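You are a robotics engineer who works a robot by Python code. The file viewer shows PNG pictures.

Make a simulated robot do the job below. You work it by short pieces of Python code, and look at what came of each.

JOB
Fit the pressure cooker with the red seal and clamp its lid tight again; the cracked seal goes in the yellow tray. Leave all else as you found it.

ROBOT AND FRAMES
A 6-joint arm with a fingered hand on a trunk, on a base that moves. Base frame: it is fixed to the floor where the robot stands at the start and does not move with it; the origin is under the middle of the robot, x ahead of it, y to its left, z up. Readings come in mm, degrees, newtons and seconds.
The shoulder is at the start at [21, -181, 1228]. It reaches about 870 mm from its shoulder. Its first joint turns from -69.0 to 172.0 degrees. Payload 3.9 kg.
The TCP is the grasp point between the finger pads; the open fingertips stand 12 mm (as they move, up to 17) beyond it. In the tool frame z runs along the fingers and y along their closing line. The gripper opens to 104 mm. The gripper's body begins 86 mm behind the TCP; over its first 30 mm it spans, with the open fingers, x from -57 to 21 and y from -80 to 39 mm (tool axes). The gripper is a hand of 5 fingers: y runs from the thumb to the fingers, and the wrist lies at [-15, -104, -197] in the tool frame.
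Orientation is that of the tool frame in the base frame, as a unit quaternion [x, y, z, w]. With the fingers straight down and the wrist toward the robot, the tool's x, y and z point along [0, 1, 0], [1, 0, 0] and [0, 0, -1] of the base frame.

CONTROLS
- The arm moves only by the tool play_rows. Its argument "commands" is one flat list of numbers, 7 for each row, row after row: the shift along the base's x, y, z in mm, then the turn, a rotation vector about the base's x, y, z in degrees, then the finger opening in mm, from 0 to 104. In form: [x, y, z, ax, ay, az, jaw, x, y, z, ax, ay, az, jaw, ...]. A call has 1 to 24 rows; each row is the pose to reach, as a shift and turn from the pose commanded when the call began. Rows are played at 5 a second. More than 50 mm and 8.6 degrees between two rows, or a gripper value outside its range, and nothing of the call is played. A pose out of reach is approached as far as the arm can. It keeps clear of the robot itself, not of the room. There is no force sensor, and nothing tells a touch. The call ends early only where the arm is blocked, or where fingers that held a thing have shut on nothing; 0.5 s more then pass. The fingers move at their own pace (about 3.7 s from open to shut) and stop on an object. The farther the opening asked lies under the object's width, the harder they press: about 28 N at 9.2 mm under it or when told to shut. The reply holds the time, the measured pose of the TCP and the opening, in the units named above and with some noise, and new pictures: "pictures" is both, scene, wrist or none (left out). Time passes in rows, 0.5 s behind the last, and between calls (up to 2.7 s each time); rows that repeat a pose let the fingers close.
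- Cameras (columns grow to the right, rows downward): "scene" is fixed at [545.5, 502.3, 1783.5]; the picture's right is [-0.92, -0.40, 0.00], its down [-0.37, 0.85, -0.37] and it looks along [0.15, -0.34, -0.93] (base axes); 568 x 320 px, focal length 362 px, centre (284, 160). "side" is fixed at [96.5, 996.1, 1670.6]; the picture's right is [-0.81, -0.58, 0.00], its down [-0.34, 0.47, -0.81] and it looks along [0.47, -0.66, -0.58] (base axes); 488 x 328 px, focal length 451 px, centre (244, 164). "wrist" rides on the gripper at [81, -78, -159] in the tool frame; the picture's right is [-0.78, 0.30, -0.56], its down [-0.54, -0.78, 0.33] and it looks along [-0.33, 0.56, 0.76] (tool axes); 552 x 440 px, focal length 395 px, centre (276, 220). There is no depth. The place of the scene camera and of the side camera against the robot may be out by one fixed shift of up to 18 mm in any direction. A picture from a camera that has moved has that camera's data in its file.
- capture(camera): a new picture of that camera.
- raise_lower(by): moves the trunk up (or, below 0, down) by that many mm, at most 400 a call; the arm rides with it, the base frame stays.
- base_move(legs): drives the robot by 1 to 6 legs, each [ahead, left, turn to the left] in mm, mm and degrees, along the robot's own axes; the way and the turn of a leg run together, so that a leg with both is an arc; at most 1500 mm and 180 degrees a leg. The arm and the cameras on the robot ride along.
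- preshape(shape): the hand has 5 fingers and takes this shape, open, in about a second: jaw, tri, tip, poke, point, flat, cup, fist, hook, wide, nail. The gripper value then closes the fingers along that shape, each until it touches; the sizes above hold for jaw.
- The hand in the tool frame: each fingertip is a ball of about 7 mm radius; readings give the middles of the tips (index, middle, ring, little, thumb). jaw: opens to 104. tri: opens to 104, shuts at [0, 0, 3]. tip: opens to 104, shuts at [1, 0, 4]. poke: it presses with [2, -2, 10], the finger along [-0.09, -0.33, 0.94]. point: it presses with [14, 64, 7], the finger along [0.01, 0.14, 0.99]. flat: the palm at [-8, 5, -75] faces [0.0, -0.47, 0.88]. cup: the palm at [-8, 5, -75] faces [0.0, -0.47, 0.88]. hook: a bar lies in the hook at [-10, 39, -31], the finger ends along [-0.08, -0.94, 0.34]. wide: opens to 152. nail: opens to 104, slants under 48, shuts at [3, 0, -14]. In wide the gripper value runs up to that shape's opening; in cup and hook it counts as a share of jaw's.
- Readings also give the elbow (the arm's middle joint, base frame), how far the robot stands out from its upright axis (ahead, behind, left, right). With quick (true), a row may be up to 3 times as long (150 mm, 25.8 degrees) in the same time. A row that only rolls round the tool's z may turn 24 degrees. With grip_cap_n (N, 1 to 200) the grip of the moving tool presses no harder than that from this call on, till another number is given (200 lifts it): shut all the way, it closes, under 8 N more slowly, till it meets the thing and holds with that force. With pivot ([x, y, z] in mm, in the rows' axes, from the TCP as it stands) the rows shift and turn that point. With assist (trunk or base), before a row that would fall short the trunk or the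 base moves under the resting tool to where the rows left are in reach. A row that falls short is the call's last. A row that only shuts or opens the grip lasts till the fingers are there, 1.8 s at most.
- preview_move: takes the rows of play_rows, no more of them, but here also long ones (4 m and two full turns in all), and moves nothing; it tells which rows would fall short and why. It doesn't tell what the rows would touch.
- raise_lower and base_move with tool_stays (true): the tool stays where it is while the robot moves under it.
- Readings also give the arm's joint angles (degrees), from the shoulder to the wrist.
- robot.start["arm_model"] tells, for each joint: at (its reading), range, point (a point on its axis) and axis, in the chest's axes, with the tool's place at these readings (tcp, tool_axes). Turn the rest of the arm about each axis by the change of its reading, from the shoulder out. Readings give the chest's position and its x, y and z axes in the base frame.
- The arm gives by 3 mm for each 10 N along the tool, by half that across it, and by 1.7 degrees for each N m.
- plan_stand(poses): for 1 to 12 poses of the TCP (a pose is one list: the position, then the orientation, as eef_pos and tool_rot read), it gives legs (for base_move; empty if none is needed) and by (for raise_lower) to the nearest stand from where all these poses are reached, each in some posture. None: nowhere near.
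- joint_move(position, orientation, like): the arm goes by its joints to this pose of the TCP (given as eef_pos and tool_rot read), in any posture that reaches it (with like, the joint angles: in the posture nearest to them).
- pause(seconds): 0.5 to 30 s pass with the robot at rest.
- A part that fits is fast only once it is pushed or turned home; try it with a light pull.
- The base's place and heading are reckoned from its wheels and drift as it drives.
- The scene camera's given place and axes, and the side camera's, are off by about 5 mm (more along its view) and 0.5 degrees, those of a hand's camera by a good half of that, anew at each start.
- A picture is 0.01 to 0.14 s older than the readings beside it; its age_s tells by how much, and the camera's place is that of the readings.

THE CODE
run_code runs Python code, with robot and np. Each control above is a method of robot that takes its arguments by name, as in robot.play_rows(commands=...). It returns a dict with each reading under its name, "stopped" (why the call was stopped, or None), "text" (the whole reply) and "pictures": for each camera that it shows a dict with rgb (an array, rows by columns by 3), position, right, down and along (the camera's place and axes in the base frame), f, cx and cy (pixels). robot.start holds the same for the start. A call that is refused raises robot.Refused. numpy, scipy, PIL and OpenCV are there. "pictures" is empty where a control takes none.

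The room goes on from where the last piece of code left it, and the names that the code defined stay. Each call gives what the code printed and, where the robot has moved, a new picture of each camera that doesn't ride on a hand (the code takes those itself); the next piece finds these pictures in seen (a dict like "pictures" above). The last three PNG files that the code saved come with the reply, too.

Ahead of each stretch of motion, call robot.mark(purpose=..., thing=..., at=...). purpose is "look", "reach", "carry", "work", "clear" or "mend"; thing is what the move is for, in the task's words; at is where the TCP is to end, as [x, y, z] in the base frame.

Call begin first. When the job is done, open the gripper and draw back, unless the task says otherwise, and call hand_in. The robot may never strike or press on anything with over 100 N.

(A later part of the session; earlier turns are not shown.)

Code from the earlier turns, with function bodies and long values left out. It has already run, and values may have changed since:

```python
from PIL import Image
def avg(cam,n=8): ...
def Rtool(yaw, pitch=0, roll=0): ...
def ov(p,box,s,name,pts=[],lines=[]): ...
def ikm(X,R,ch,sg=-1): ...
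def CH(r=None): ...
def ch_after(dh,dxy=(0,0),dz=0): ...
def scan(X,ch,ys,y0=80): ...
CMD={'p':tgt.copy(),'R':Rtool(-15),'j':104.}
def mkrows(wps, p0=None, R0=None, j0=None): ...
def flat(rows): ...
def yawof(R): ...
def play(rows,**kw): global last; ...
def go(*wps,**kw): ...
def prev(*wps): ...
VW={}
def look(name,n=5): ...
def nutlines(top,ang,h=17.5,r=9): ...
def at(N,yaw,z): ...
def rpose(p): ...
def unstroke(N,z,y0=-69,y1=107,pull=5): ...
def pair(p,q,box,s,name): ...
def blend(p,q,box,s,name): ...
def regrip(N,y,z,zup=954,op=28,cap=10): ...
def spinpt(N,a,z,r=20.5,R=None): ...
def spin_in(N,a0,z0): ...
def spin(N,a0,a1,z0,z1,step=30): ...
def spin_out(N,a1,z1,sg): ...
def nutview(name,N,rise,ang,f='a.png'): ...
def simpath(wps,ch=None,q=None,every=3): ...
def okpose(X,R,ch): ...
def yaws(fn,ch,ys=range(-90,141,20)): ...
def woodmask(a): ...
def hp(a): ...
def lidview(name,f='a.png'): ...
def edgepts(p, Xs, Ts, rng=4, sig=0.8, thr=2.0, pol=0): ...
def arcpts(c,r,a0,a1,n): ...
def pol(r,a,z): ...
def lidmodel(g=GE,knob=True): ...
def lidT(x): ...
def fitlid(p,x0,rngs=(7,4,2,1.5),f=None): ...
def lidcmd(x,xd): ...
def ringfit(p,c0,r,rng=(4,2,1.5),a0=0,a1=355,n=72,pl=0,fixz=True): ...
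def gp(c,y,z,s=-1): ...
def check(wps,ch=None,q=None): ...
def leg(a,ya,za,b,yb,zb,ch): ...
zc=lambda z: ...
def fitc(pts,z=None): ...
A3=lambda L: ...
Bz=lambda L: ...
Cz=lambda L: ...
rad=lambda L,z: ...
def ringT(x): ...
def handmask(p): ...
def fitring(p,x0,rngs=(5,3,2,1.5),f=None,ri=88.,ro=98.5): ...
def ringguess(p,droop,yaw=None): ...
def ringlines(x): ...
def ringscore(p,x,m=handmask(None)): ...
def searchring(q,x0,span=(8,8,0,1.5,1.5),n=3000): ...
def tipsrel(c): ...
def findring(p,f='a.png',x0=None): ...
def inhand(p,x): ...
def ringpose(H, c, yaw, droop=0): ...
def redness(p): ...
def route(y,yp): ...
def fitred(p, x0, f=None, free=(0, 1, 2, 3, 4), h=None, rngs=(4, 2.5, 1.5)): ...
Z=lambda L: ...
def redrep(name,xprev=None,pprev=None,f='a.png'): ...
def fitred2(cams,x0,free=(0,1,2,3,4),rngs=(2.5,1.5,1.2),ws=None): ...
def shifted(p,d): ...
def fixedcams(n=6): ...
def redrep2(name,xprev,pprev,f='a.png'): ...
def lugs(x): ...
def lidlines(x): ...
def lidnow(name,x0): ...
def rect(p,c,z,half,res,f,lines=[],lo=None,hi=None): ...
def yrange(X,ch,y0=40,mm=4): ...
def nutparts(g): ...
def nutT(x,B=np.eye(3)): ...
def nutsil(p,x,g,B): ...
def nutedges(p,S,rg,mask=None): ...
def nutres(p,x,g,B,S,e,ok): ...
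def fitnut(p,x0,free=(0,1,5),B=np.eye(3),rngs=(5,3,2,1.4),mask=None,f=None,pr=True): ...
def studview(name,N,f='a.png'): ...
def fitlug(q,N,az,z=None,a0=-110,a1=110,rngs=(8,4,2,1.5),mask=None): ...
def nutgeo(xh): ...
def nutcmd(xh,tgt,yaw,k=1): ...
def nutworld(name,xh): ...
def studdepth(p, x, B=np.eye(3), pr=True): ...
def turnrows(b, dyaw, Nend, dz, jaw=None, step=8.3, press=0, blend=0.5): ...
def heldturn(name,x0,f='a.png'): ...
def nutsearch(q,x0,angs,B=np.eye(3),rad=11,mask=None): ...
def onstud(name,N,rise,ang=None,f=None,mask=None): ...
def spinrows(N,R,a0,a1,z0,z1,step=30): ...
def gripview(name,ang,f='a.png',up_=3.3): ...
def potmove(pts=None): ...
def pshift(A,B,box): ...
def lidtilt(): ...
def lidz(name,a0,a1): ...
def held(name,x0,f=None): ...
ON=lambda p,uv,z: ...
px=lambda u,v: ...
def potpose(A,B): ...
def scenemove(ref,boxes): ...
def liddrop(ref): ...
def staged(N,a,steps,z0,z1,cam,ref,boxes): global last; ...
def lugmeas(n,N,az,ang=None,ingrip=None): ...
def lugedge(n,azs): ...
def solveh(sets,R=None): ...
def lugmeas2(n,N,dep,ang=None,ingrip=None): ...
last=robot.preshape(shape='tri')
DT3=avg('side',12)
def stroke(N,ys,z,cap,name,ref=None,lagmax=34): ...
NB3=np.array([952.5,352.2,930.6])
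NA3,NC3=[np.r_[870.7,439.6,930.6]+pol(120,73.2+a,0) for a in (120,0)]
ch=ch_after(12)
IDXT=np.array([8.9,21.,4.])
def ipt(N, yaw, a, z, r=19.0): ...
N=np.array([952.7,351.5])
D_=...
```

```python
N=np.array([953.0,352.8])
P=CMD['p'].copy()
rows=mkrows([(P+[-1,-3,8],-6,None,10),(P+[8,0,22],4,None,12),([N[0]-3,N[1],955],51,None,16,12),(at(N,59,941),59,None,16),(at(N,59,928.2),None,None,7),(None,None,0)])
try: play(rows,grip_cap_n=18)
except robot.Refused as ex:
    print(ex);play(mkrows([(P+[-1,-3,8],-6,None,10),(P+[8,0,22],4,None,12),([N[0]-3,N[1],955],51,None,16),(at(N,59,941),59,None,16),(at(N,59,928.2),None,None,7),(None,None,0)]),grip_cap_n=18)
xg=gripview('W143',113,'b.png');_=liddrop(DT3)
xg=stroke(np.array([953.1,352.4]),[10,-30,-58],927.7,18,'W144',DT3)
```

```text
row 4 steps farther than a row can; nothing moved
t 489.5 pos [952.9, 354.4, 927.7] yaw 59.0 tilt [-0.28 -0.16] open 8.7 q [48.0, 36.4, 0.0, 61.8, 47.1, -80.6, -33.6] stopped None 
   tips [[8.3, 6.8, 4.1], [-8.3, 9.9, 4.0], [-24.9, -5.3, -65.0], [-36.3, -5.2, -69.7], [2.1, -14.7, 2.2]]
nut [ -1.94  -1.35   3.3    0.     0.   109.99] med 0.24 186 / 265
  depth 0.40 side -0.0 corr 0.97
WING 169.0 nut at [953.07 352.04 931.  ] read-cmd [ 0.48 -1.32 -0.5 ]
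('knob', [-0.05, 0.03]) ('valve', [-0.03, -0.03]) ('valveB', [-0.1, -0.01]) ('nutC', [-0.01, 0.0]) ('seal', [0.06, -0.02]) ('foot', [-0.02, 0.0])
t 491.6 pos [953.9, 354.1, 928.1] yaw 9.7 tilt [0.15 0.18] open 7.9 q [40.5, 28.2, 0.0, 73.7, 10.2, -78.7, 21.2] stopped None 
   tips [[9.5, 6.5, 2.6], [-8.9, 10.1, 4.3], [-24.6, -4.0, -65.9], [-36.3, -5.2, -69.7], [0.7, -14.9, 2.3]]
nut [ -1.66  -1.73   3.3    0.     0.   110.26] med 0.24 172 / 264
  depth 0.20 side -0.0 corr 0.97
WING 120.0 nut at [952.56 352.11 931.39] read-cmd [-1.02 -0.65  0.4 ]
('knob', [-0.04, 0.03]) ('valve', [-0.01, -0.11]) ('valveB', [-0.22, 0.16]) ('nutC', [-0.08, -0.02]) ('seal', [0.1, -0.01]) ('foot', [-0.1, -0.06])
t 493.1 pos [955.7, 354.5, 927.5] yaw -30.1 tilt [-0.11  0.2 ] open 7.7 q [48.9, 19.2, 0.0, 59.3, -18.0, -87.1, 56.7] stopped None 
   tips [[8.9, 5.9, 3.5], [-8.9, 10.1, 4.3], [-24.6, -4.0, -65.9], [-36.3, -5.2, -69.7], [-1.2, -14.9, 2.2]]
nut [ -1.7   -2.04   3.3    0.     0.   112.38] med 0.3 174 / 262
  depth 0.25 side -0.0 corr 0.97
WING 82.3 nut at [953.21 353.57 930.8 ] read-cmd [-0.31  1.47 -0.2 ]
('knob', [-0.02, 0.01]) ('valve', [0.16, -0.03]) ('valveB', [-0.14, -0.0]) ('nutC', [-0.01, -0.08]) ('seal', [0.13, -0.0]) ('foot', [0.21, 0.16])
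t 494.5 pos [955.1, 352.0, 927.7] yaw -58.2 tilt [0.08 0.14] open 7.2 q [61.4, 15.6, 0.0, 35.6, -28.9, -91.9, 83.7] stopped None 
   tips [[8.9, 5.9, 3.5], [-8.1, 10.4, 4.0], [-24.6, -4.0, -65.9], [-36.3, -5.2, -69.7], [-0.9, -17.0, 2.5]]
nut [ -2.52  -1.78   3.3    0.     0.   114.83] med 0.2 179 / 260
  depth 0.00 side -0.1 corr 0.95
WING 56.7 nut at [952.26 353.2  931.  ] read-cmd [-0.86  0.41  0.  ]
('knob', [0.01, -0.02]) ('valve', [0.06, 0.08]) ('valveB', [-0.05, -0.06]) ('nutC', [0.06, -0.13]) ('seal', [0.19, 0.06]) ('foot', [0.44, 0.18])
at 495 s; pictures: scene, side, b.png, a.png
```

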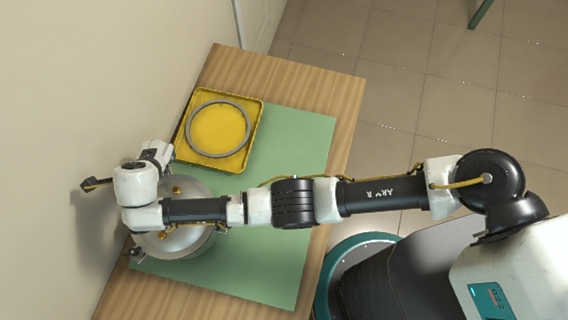

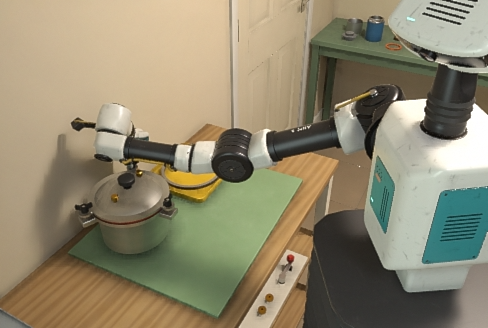

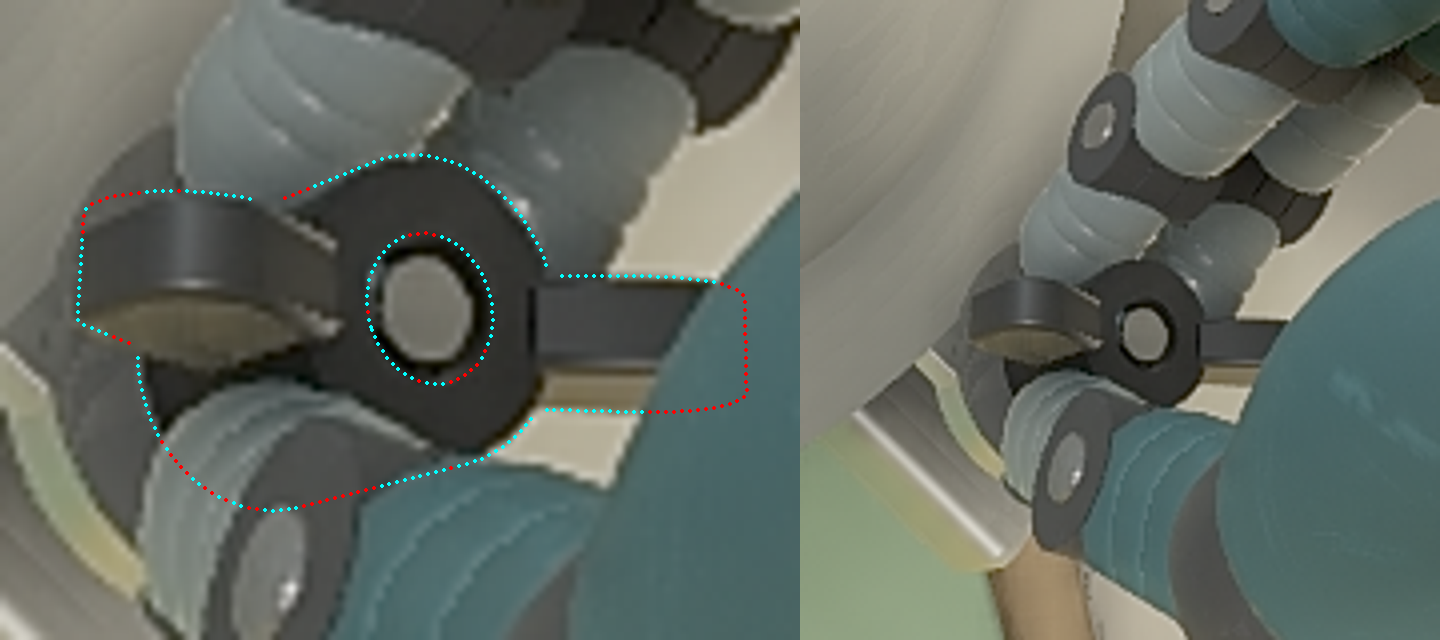

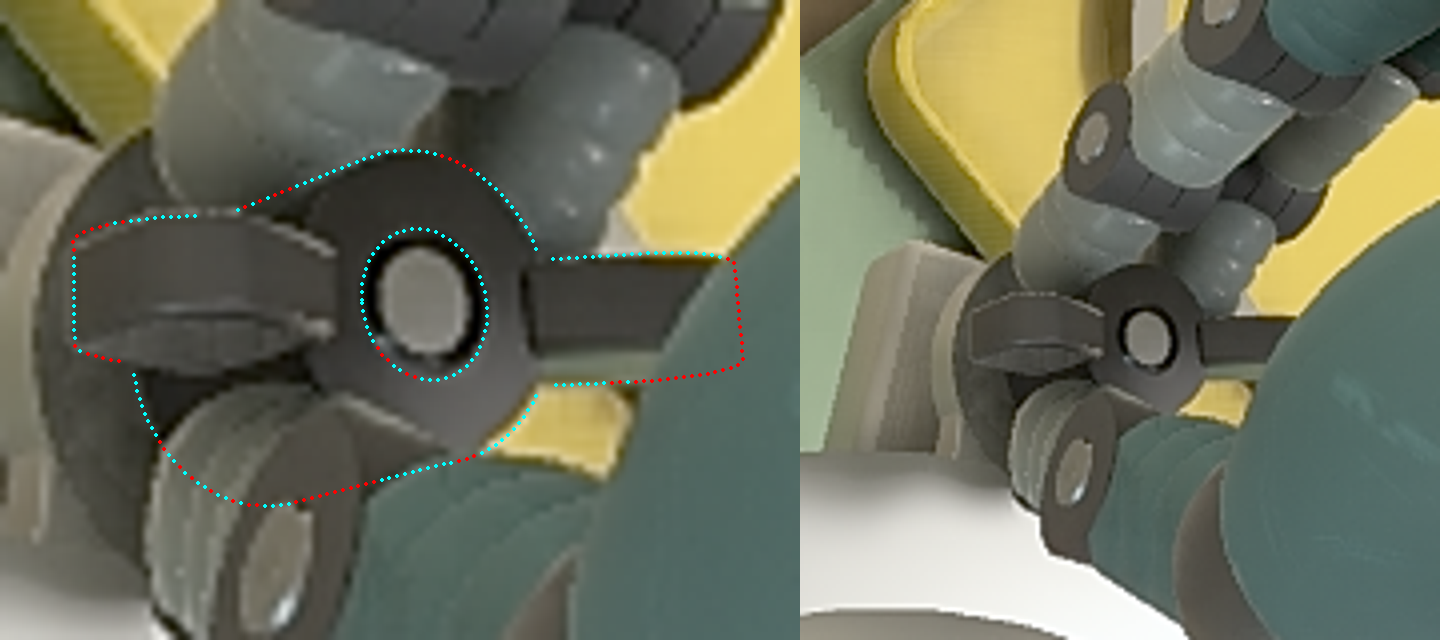

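```python
N=np.array([952.9,352.0])
go((None,None,28),(ipt(N,-55,5,927,22),-55,None,12),(ipt(N,-52,-35,928),-52,None,8),(ipt(N,-46,-68,928.7),-46,None,7),(ipt(N,-36,-88,929),-36,None,8),(ipt(N,-28,-107,929),-28,None,8),grip_cap_n=18)
look('W145',8);xB,d=onstud('W145',N,-.5,24,f='a.png');print(last['eef_pos']-CMD['p']);D_=liddrop(DT3)
F=fixedcams(8);ov(F[0],(115,235,155,270),20,'b.png',lines=nutlines(NC3+[0,0,1],51))
for pit in (0,8,15):
    for y in (-10,20,50):
        print(pit,y,[(lambda b:None if b is None else int(b[0][3]))(ikm(np.array([NC3[0]+19*np.cos(np.radians(y+a)),NC3[1]+19*np.sin(np.radians(y+a)),930])-Rtool(y,pit)@IDXT,Rtool(y,pit),CH())) for a in (0,-45,-90,-135,-170)])
```

```text
t 497.5 pos [916.6, 339.9, 932.7] yaw -27.9 tilt [-0.35 -0.08] open 29.8 q [40.5, 20.6, 0.0, 75.3, -14.9, -94.7, 54.4] stopped None 
   tips [[8.8, 21.3, 4.1], [-8.4, 20.8, 3.4], [-25.2, -6.9, -54.9], [-36.3, -7.7, -62.3], [-0.3, -22.9, 2.6]]
nut [953.36 352.81 930.6    0.     0.    20.  ] med 0.21 253 / 284
  depth -0.10 side -0.0 corr 0.97
[-0.14 -0.67 -0.3 ]
('knob', [-0.06, -0.03]) ('valve', [-0.12, 0.06]) ('valveB', [-0.07, 0.04]) ('nutC', [-0.01, -0.15]) ('seal', [0.07, -0.04]) ('foot', [0.32, 0.08])
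0 -10 [49, 55, 61, 62, 61]
0 20 [60, 63, 69, 73, 74]
0 50 [57, 57, 61, 67, 71]
8 -10 [54, 60, 64, 66, 64]
8 20 [68, 71, 76, 79, 80]
8 50 [67, 67, 70, 76, 79]
15 -10 [57, 62, 66, 68, 66]
15 20 [73, 75, 80, 83, 84]
15 50 [73, 73, 76, 81, 84]
at 497 s; pictures: scene, side, a.png, b.png
```

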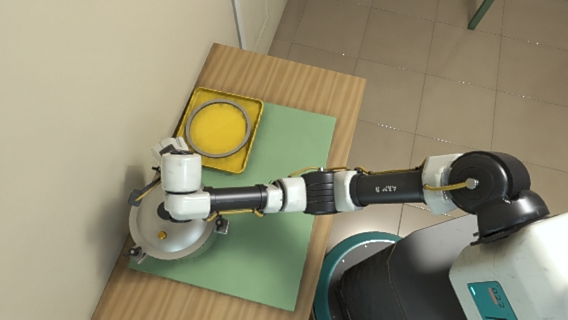

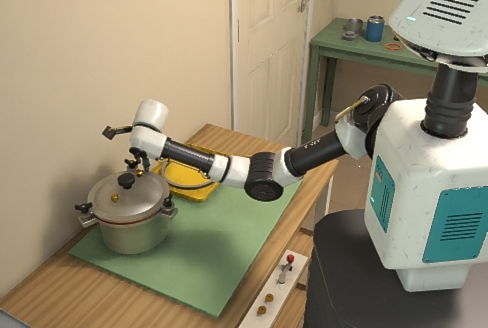

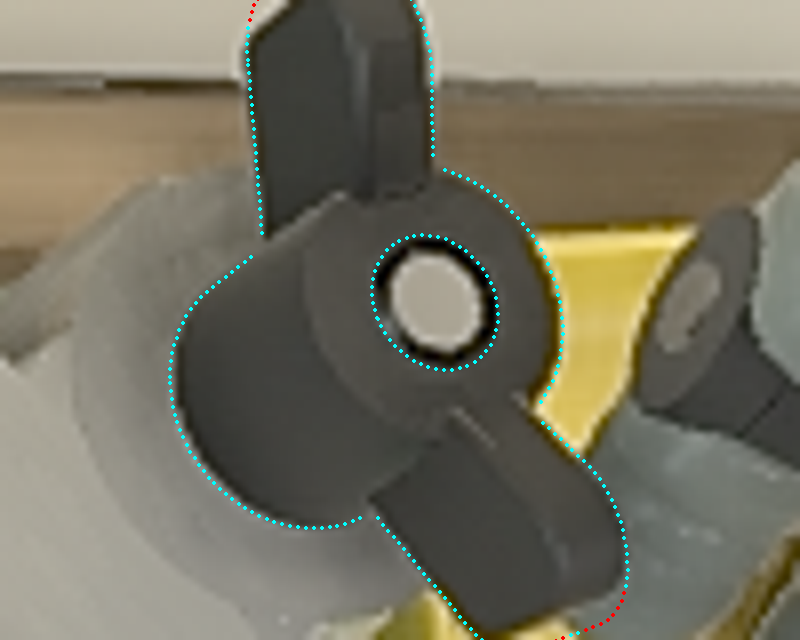

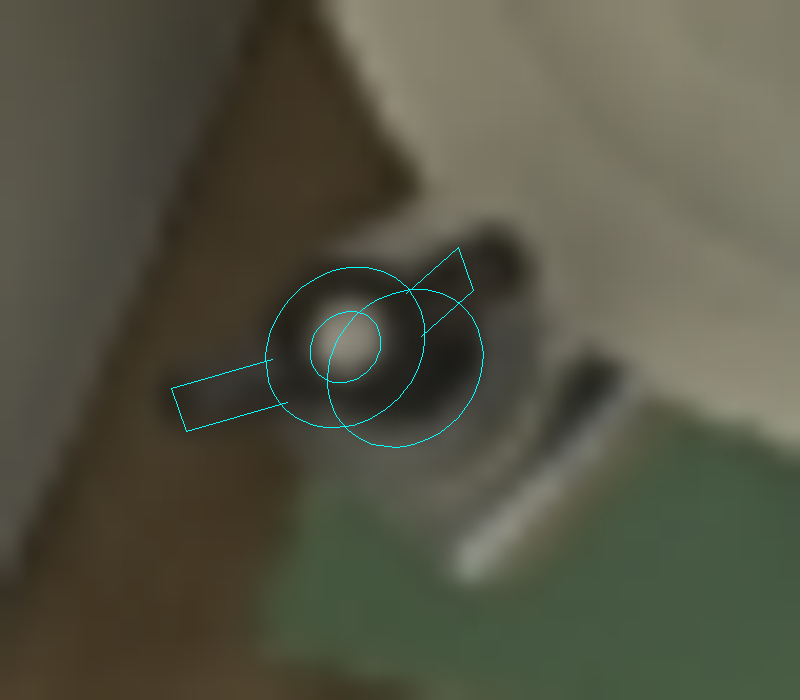

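```python
NCc=np.array([905.8,554.0]);P=CMD['p'].copy()
wps=[(P+[0,-3,8],None,None,10),(P+[4,0,30],None,None,14),([925,400,985],-24,None,30),([915,490,985],-22,None,32),(ipt(NCc,-22,-68,956),-22,None,24)]
print(check(wps,q=np.array(last['joint angles'])));prev(*wps)
robot.mark(purpose='reach',thing='wing nut',at=ipt(NCc,-22,-68,930).tolist())
go(*wps)
look('W146',8);xC,d=onstud('W146',NCc,.8,50,f='a.png');print(last['eef_pos']-CMD['p']);SREF=avg('scene',8)
```

```text
err 0 marg 18 sv 78 q2 0..21
every row is in reach
fingertips at the last pose, as now bent (base frame): [[906.0, 535.0, 955.0], [899.0, 518.0, 955.0], [867.0, 514.0, 1014.0], [862.0, 504.0, 1021.0], [862.0, 543.0, 956.0]]
t 500.6 pos [884.0, 532.1, 959.4] yaw -21.9 tilt [0.13 0.22] open 29.5 q [56.4, -0.9, 0.0, 54.9, -32.9, -90.0, 57.7] stopped None 
   tips [[8.8, 21.3, 4.1], [-8.4, 20.8, 3.4], [-25.2, -6.9, -54.9], [-36.3, -7.7, -62.3], [-0.3, -22.9, 2.6]]
nut [905.99 553.65 931.9    0.     0.    51.29] med 0.2 218 / 269
  depth 1.25 side -0.2 corr 0.98
[ 1.   -2.51 -0.6 ]
at 501 s; pictures: scene, side, a.png
```

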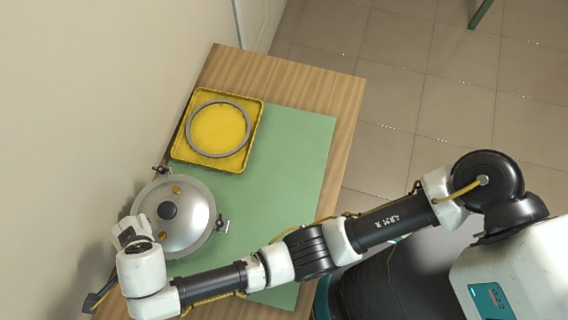

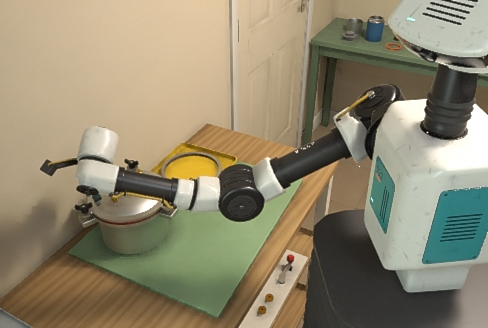

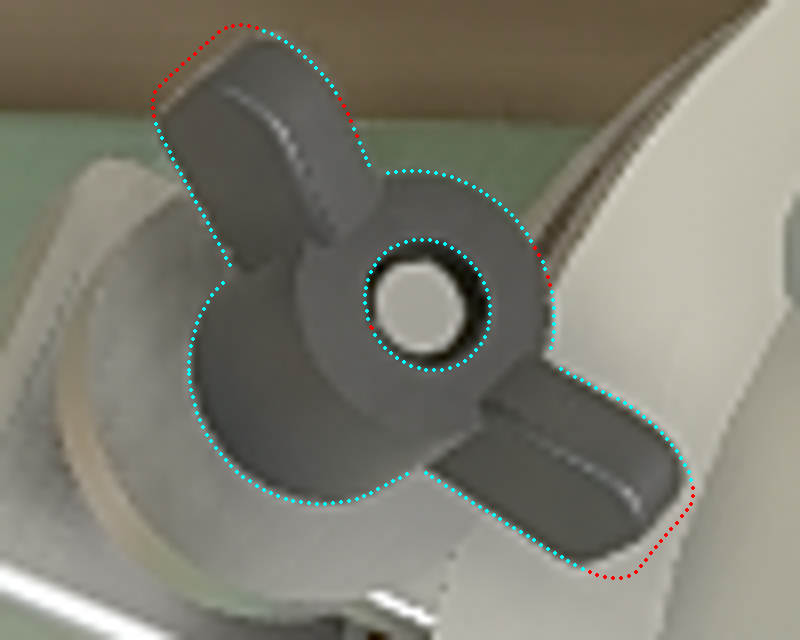

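```python
p=look('W147',6)
Image.fromarray(np.clip(p['rgb'],0,255).astype('uint8')).resize((1104,880),Image.LANCZOS).save('a.png')
s=avg('scene',6);d=avg('side',6)
W=Image.new('RGB',(1136+976,656));W.paste(Image.fromarray(np.clip(s['rgb'],0,255).astype('uint8')).resize((1136,640),Image.LANCZOS),(0,0));W.paste(Image.fromarray(np.clip(d['rgb'],0,255).astype('uint8')).resize((976,656),Image.LANCZOS),(1136,0));W.save('b.png')
print(IDXT, NCc)
```

```text
[ 8.9 21.   4. ] [905.8 554. ]
at 501 s; pictures: a.png
```

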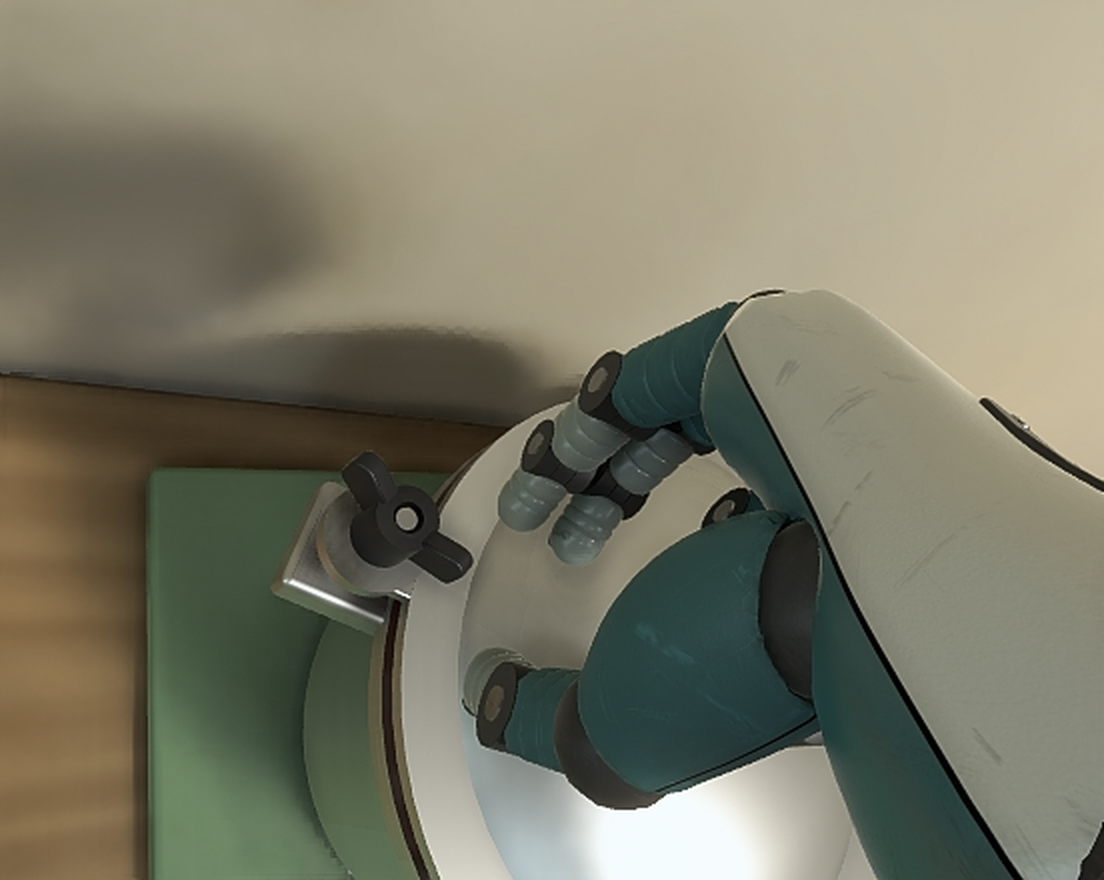

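```python
Image.fromarray(np.clip(s['rgb'],0,255).astype('uint8')).resize((1136,640),Image.LANCZOS).save('b.png')
Image.fromarray(np.clip(d['rgb'],0,255).astype('uint8')).resize((976,656),Image.LANCZOS).save('c.png')
print(onstud('W147',NCc,1.0,51))
for y,a in((-22,-68),(-18,-90),(-14,-110),(-10,-130),(-7,-150)):
    P=ipt(NCc,y,a,930);R=Rtool(y)
    tips=np.array(last['fingertips'])
    print(y,a,'abs az',y+a,P.round(1),[ (P+R@t).round(0).tolist() for t in tips[[0,1,4]]])
```

```text
nut [905.92 553.73 932.1    0.     0.    51.31] med 0.19 217 / 269
  depth 1.25 side -0.2 corr 0.98
(array([905.92, 553.73, 932.1 ,   0.  ,   0.  ,  51.31]), np.float64(1.2500000000000027))
-22 -68 abs az -90 [883.  534.6 934. ] [[906.0, 535.0, 930.0], [899.0, 519.0, 931.0], [862.0, 543.0, 931.0]]
-18 -90 abs az -108 [877.2 534.  934. ] [[900.0, 536.0, 930.0], [894.0, 520.0, 931.0], [855.0, 541.0, 931.0]]
-14 -110 abs az -124 [872.6 534.7 934. ] [[895.0, 538.0, 930.0], [891.0, 522.0, 931.0], [850.0, 540.0, 931.0]]
-10 -130 abs az -140 [869.  536.7 934. ] [[892.0, 542.0, 930.0], [888.0, 525.0, 931.0], [846.0, 540.0, 931.0]]
-7 -150 abs az -157 [866.4 540.3 934. ] [[889.0, 546.0, 930.0], [886.0, 529.0, 931.0], [844.0, 543.0, 931.0]]
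at 501 s; pictures: b.png, c.png
```

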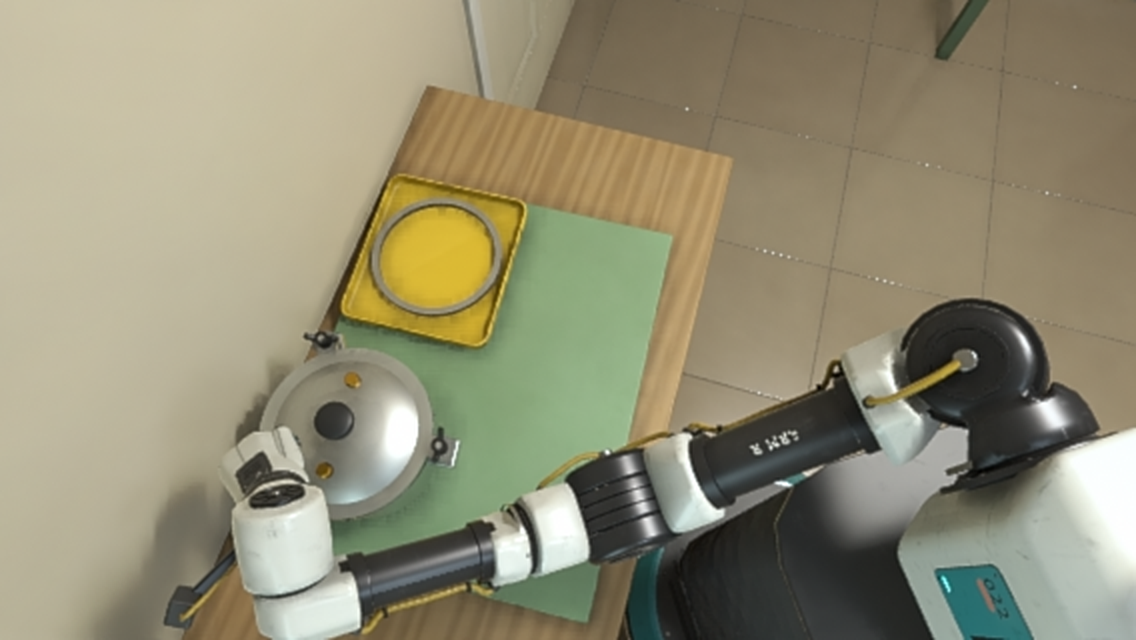

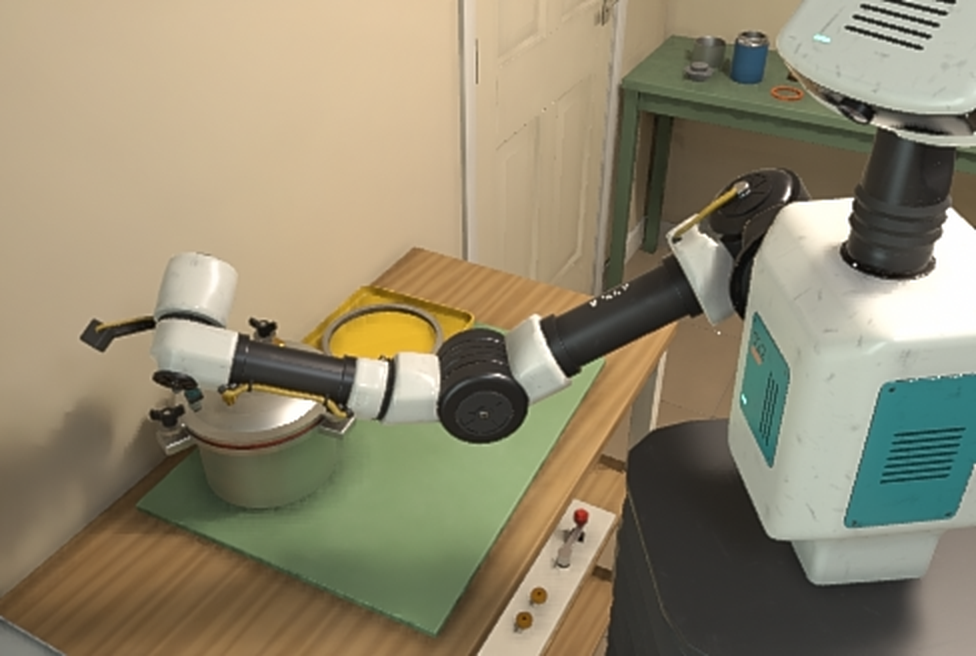

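```python
robot.mark(purpose='work',thing='wing nut of the lid',at=ipt(NCc,-7,-150,930).tolist())
off=np.array([-.5,1.5,0])
go((ipt(NCc,-22,-68,938)+off,-22,None,12),(ipt(NCc,-21,-72,930.5)+off,-21,None,8),(ipt(NCc,-18,-90,930)+off,-18,None,8),(ipt(NCc,-14,-110,930)+off,-14,None,6),(ipt(NCc,-10,-130,930)+off,-10,None,6),(ipt(NCc,-7,-150,930)+off,-7,None,6))
look('W148',6);print(onstud('W148',NCc,0.9,0,f='a.png'))
BX=[(150,163,170,178),(170,185,182,197),(212,215,232,235)]
_=scenemove(SREF,BX)
Image.fromarray(np.clip(VW['W148']['rgb'],0,255).astype('uint8')).resize((1104,880),Image.LANCZOS).save('b.png')
```

```text
t 502.4 pos [867.1, 541.2, 933.1] yaw -7.1 tilt [-0.33 -0.14] open 28.5 q [49.3, -1.2, 0.0, 64.3, -27.7, -85.5, 44.2] stopped None 
   tips [[8.8, 21.3, 4.1], [-8.4, 20.8, 3.4], [-25.2, -6.9, -54.9], [-36.3, -7.7, -62.3], [-0.3, -22.9, 2.6]]
nut [906.06 554.38 932.     0.     0.    -8.59] med 0.23 188 / 239
  depth 1.00 side -0.1 corr 0.91
(array([906.06, 554.38, 932.  ,   0.  ,   0.  ,  -8.59]), np.float64(1.0000000000000022))
scene shift mm [[-0.02, 0.0], [-0.06, -0.01], [-0.0, 0.02]]
at 502 s; pictures: scene, side, a.png, b.png
```

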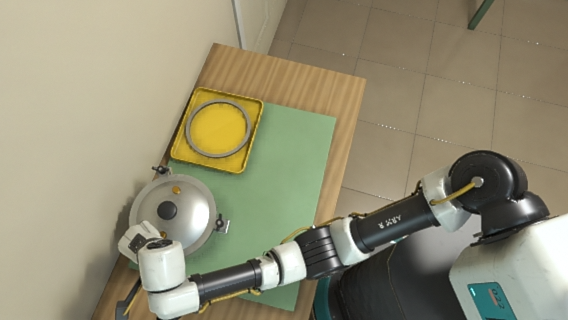

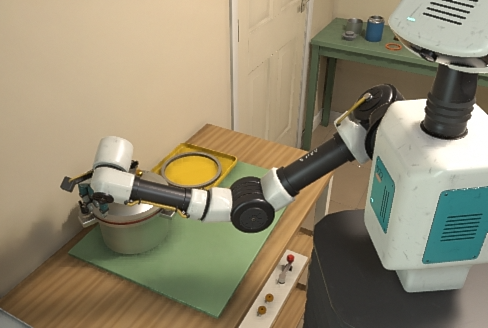

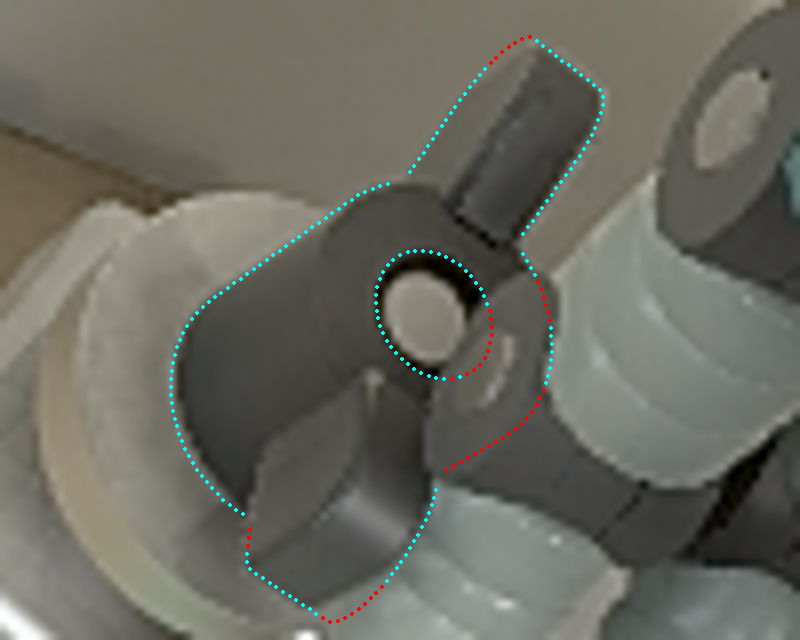

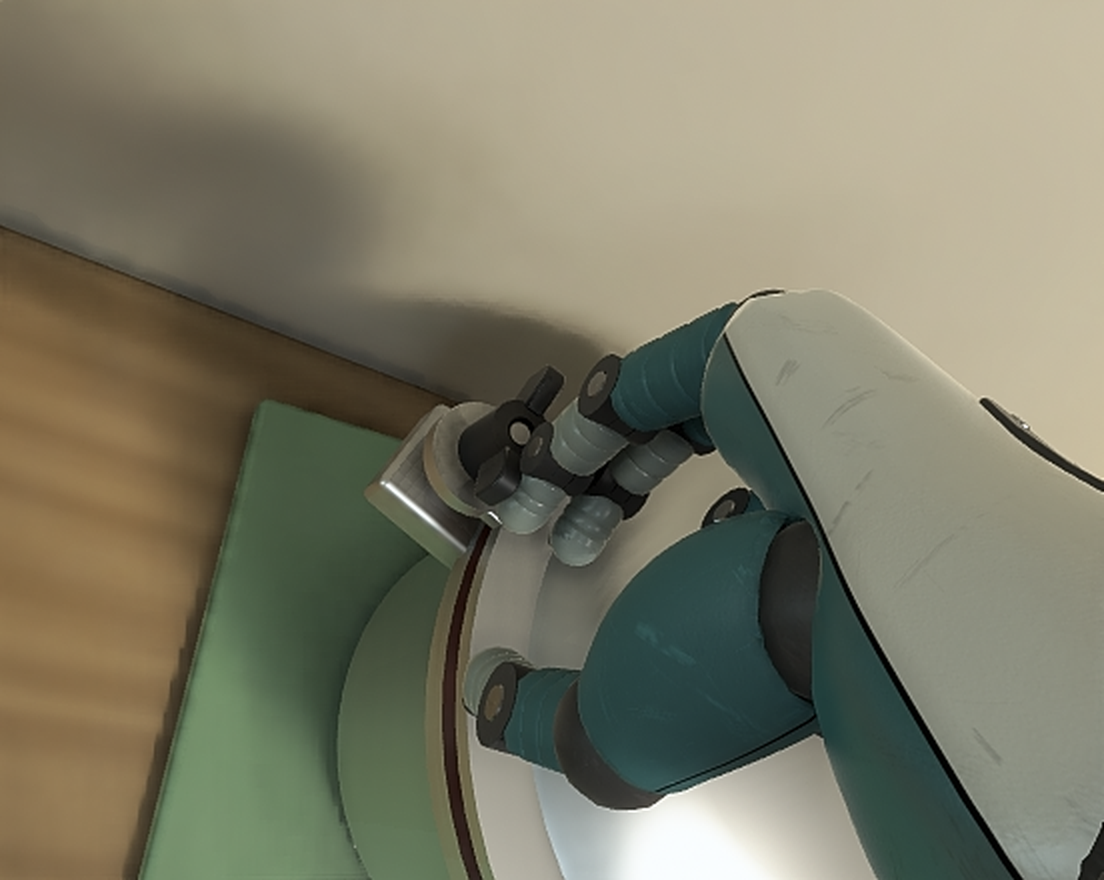

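```python
NCc=np.array([905.8,554.0])
NCg=NCc+np.array([-.3,.5])
robot.mark(purpose='reach',thing='wing nut of the lid',at=at(NCg,61,928.8).tolist())
P0=ipt(NCc,-7,-143,930)+off
wps=[([P0[0]+1,P0[1]-1,946],-3,None,14),([P0[0]+8,P0[1]+2,957],5,None,14),([NCg[0],NCg[1],956],53,None,14),(at(NCg,61,941),61,None,20),(at(NCg,61,928.8),None,None,7)]
print(check(wps,q=np.array(last['joint angles'])));print(robot.preview_move(commands=flat(mkrows(wps)))['text'])
go(*wps)
x=gripview('W149',110)
```

```text
err 0 marg 23 sv 62 q2 0..12
every row is in reach
fingertips at the last pose, as now bent (base frame): [[907.0, 580.0, 924.0], [923.0, 571.0, 924.0], [923.0, 539.0, 983.0], [932.0, 533.0, 990.0], [894.0, 537.0, 925.0]]
t 505.0 pos [905.1, 557.9, 928.3] yaw 61.1 tilt [-0.03 -0.11] open 28.5 q [57.8, 12.4, 0.0, 53.9, 24.3, -76.6, -27.2] stopped None 
   tips [[8.8, 21.3, 4.1], [-8.4, 20.8, 3.4], [-25.2, -6.9, -54.9], [-36.3, -7.7, -62.3], [-0.3, -22.9, 2.6]]
nut [ -3.45  -3.35   3.3    0.     0.   109.36] med 0.21 215 / 267
  depth 0.95 side -0.0 corr 0.97
WING 170.5 nut at [906.37 553.27 931.61] read-cmd [ 0.28  0.51 -0.5 ]
at 505 s; pictures: scene, side, a.png
```

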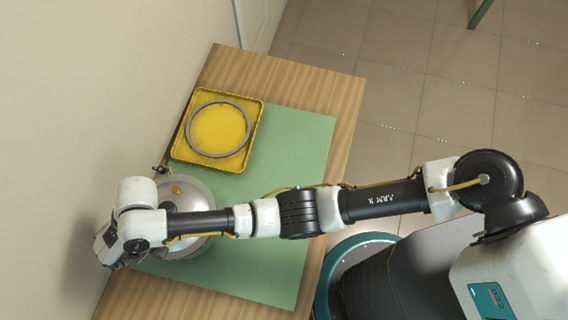

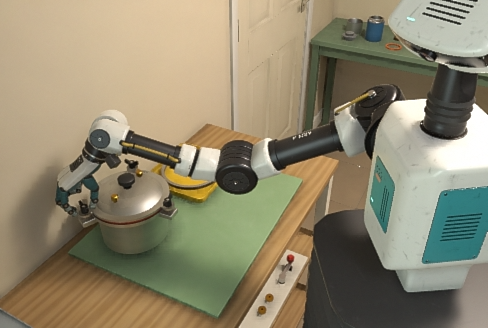

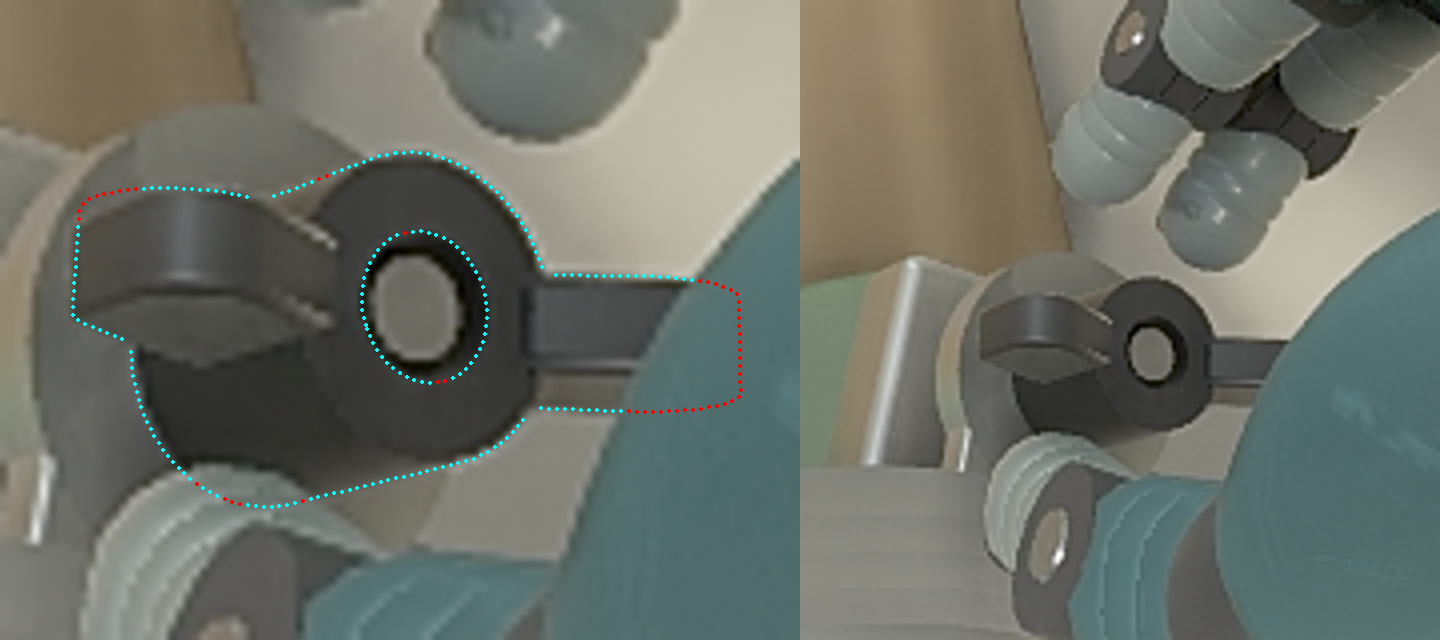

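```python
NCg=np.array([905.8,553.6])
DC=avg('side',16)
robot.mark(purpose='work',thing='wing nut of the lid',at=at(NCg,-30,928.5).tolist())
go((at(NCg,61,928.8),61,0),grip_cap_n=14)
x=stroke(NCg,[15,-30],928.5,14,'W150')
_=scenemove(SREF,BX)
```

```text
t 506.7 pos [905.5, 556.1, 927.8] yaw 61.0 tilt [0. 0.] open 10.3 q [57.6, 12.6, 0.0, 54.2, 24.4, -76.8, -27.1] stopped None 
   tips [[9.1, 6.0, 2.8], [-7.8, 10.3, 4.3], [-25.0, -6.9, -59.2], [-36.6, -6.7, -66.0], [0.2, -15.9, 2.8]]
t 508.7 pos [908.2, 555.6, 926.5] yaw 15.1 tilt [-0.02  0.16] open 10.1 q [53.4, 4.0, 0.0, 57.5, -11.7, -74.1, 23.1] stopped None 
   tips [[9.1, 6.0, 2.8], [-8.2, 11.2, 4.6], [-25.0, -4.3, -66.4], [-37.1, -6.8, -70.9], [0.2, -15.9, 2.8]]
nut [ -1.76  -2.44   3.3    0.     0.   112.52] med 0.19 160 / 262
  depth 0.85 side -0.0 corr 0.97
WING 127.6 nut at [907.13 552.78 929.79] read-cmd [ 0.79 -0.5  -2.  ]
t 510.5 pos [908.3, 554.6, 928.8] yaw -30.2 tilt [-0.02  0.26] open 8.9 q [67.9, -1.2, 0.0, 25.0, -36.0, -79.5, 75.2] stopped None 
   tips [[8.8, 5.4, 3.9], [-8.8, 10.2, 2.8], [-25.0, -4.3, -66.4], [-37.1, -6.8, -70.9], [0.2, -15.9, 2.8]]
nut [ -1.95  -2.34   3.3    0.     0.   111.  ] med 0.23 178 / 263
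  depth 0.80 side -0.0 corr 0.98
WING 80.9 nut at [905.44 553.54 932.1 ] read-cmd [-0.41  0.37  0.3 ]
scene shift mm [[0.02, 0.02], [-0.02, -0.02], [0.01, 0.01]]
at 511 s; pictures: scene, side, a.png
```

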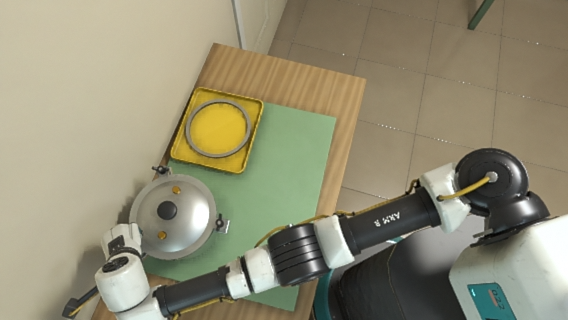

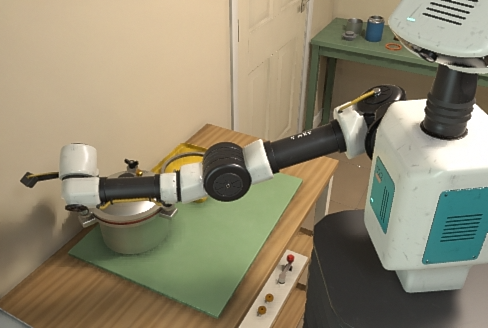

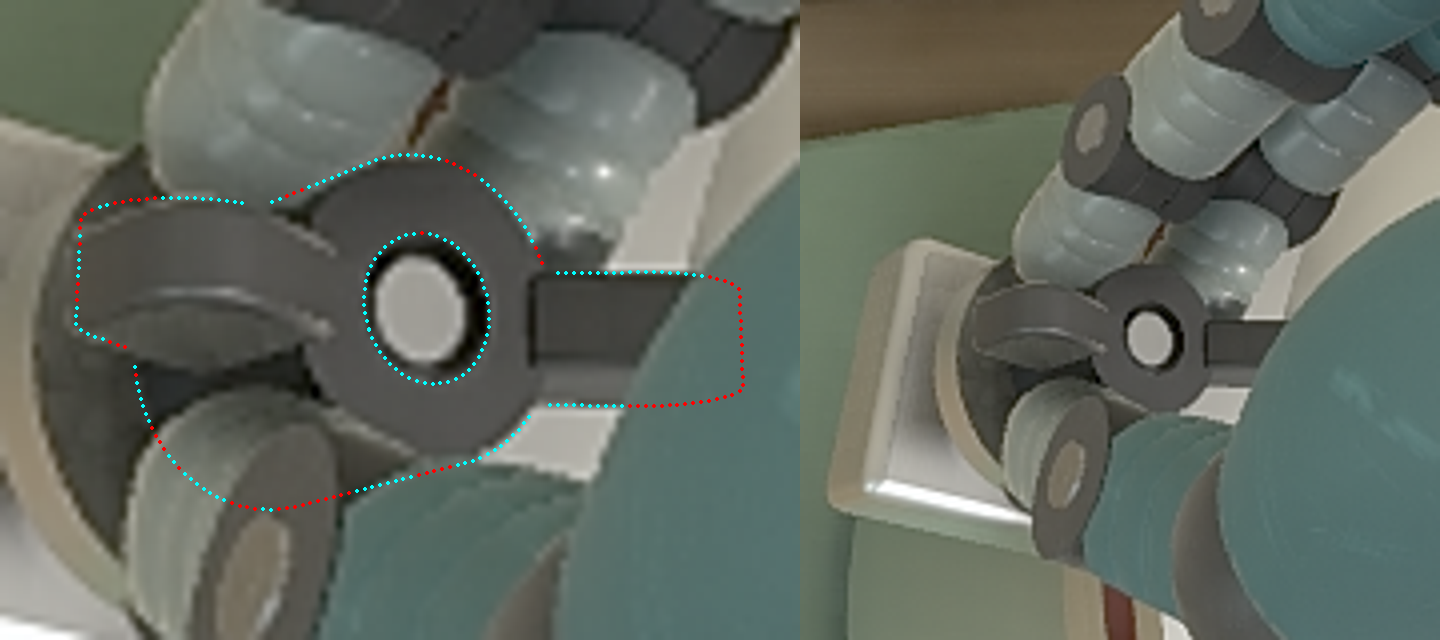

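```python
def tipsat(wps):
    tips=np.array([[8.8, 21.3, 4.1], [-8.4, 20.8, 3.4], [-0.3, -22.9, 2.6]])
    for P,R,j in mkrows(wps):
        o=[]
        for t in tips:
            X=P+R@t;d=X[:2]-NCc;o.append('(r%3.0f az%4.0f z%3.0f pot%4.0f v%3.0f)'%(np.linalg.norm(d),np.degrees(np.arctan2(d[1],d[0])),X[2],np.linalg.norm(X[:2]-[870.7,439.6]),np.linalg.norm(X[:2]-[859.5,494])))
        print('%4.0f'%yawof(R),*o)
wps=[(None,None,28),(ipt(NCc,-28,5,927,22)+off,-28,None,12),(ipt(NCc,-26,-35,929)+off,-26,None,15),(ipt(NCc,-22,-65,930)+off,-22,None,10),(ipt(NCc,-18,-90,930)+off,-18,None,8),(ipt(NCc,-14,-110,930)+off,-14,None,6),(ipt(NCc,-11,-130,930)+off,-11,None,6),(ipt(NCc,-10,-150,930)+off,-10,None,7),(ipt(NCc,-10,-168,930)+off,-10,None,7)]
tipsat(wps);print(check(wps,q=np.array(last['joint angles'])))
robot.mark(purpose='work',thing='wing nut of the lid',at=wps[-1][0].tolist())
go(*wps)
look('W151',6);print(onstud('W151',NCc,0.4,-28,f='a.png'))
_=scenemove(SREF,BX)
Image.fromarray(np.clip(VW['W151']['rgb'],0,255).astype('uint8')).resize((1104,880),Image.LANCZOS).save('b.png')
```

```text
-30 (r 26 az  -6 z924 pot 127 v 92) (r 24 az -46 z925 pot 110 v 76) (r 21 az 146 z926 pot 127 v 77)
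 -28 (r 21 az -20 z927 pot 120 v 85) (r 25 az -63 z928 pot 103 v 69) (r 24 az 167 z928 pot 120 v 69)
 -26 (r 18 az -60 z929 pot 108 v 71) (r 31 az -88 z930 pot  91 v 56) (r 35 az-173 z930 pot 110 v 57)
 -22 (r 18 az -88 z930 pot 103 v 63) (r 34 az-100 z931 pot  86 v 48) (r 45 az-168 z931 pot 105 v 51)
 -18 (r 18 az-110 z930 pot 102 v 59) (r 35 az-110 z931 pot  85 v 44) (r 52 az-167 z931 pot 104 v 48)
 -14 (r 18 az-127 z930 pot 103 v 58) (r 35 az-117 z931 pot  86 v 42) (r 57 az-167 z931 pot 104 v 48)
 -11 (r 18 az-145 z930 pot 106 v 58) (r 33 az-124 z931 pot  89 v 43) (r 61 az-170 z931 pot 106 v 51)
 -10 (r 19 az-164 z930 pot 111 v 62) (r 31 az-134 z931 pot  93 v 45) (r 64 az-174 z931 pot 112 v 56)
 -10 (r 19 az 178 z930 pot 116 v 66) (r 28 az-145 z931 pot  99 v 50) (r 64 az-179 z931 pot 117 v 62)
err 0 marg 20 sv 29 q2 -2..0
t 513.5 pos [865.4, 549.8, 933.9] yaw -10.4 tilt [0. 0.] open 27.6 q [50.8, -2.4, 0.0, 61.1, -30.3, -85.3, 48.4] stopped None 
   tips [[8.9, 17.0, 2.6], [-8.9, 21.1, 3.9], [-25.1, -6.5, -55.8], [-36.2, -9.3, -62.3], [0.4, -22.2, 3.6]]
nut [905.47 553.89 931.5    0.     0.   -41.79] med 0.4 115 / 224
  depth 4.05 side 0.4 corr 0.35
(array([905.47, 553.89, 931.5 ,   0.  ,   0.  , -41.79]), np.float64(4.050000000000005))
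scene shift mm [[0.01, 0.0], [-0.05, -0.0], [0.0, 0.05]]
at 513 s; pictures: scene, side, a.png, b.png
```

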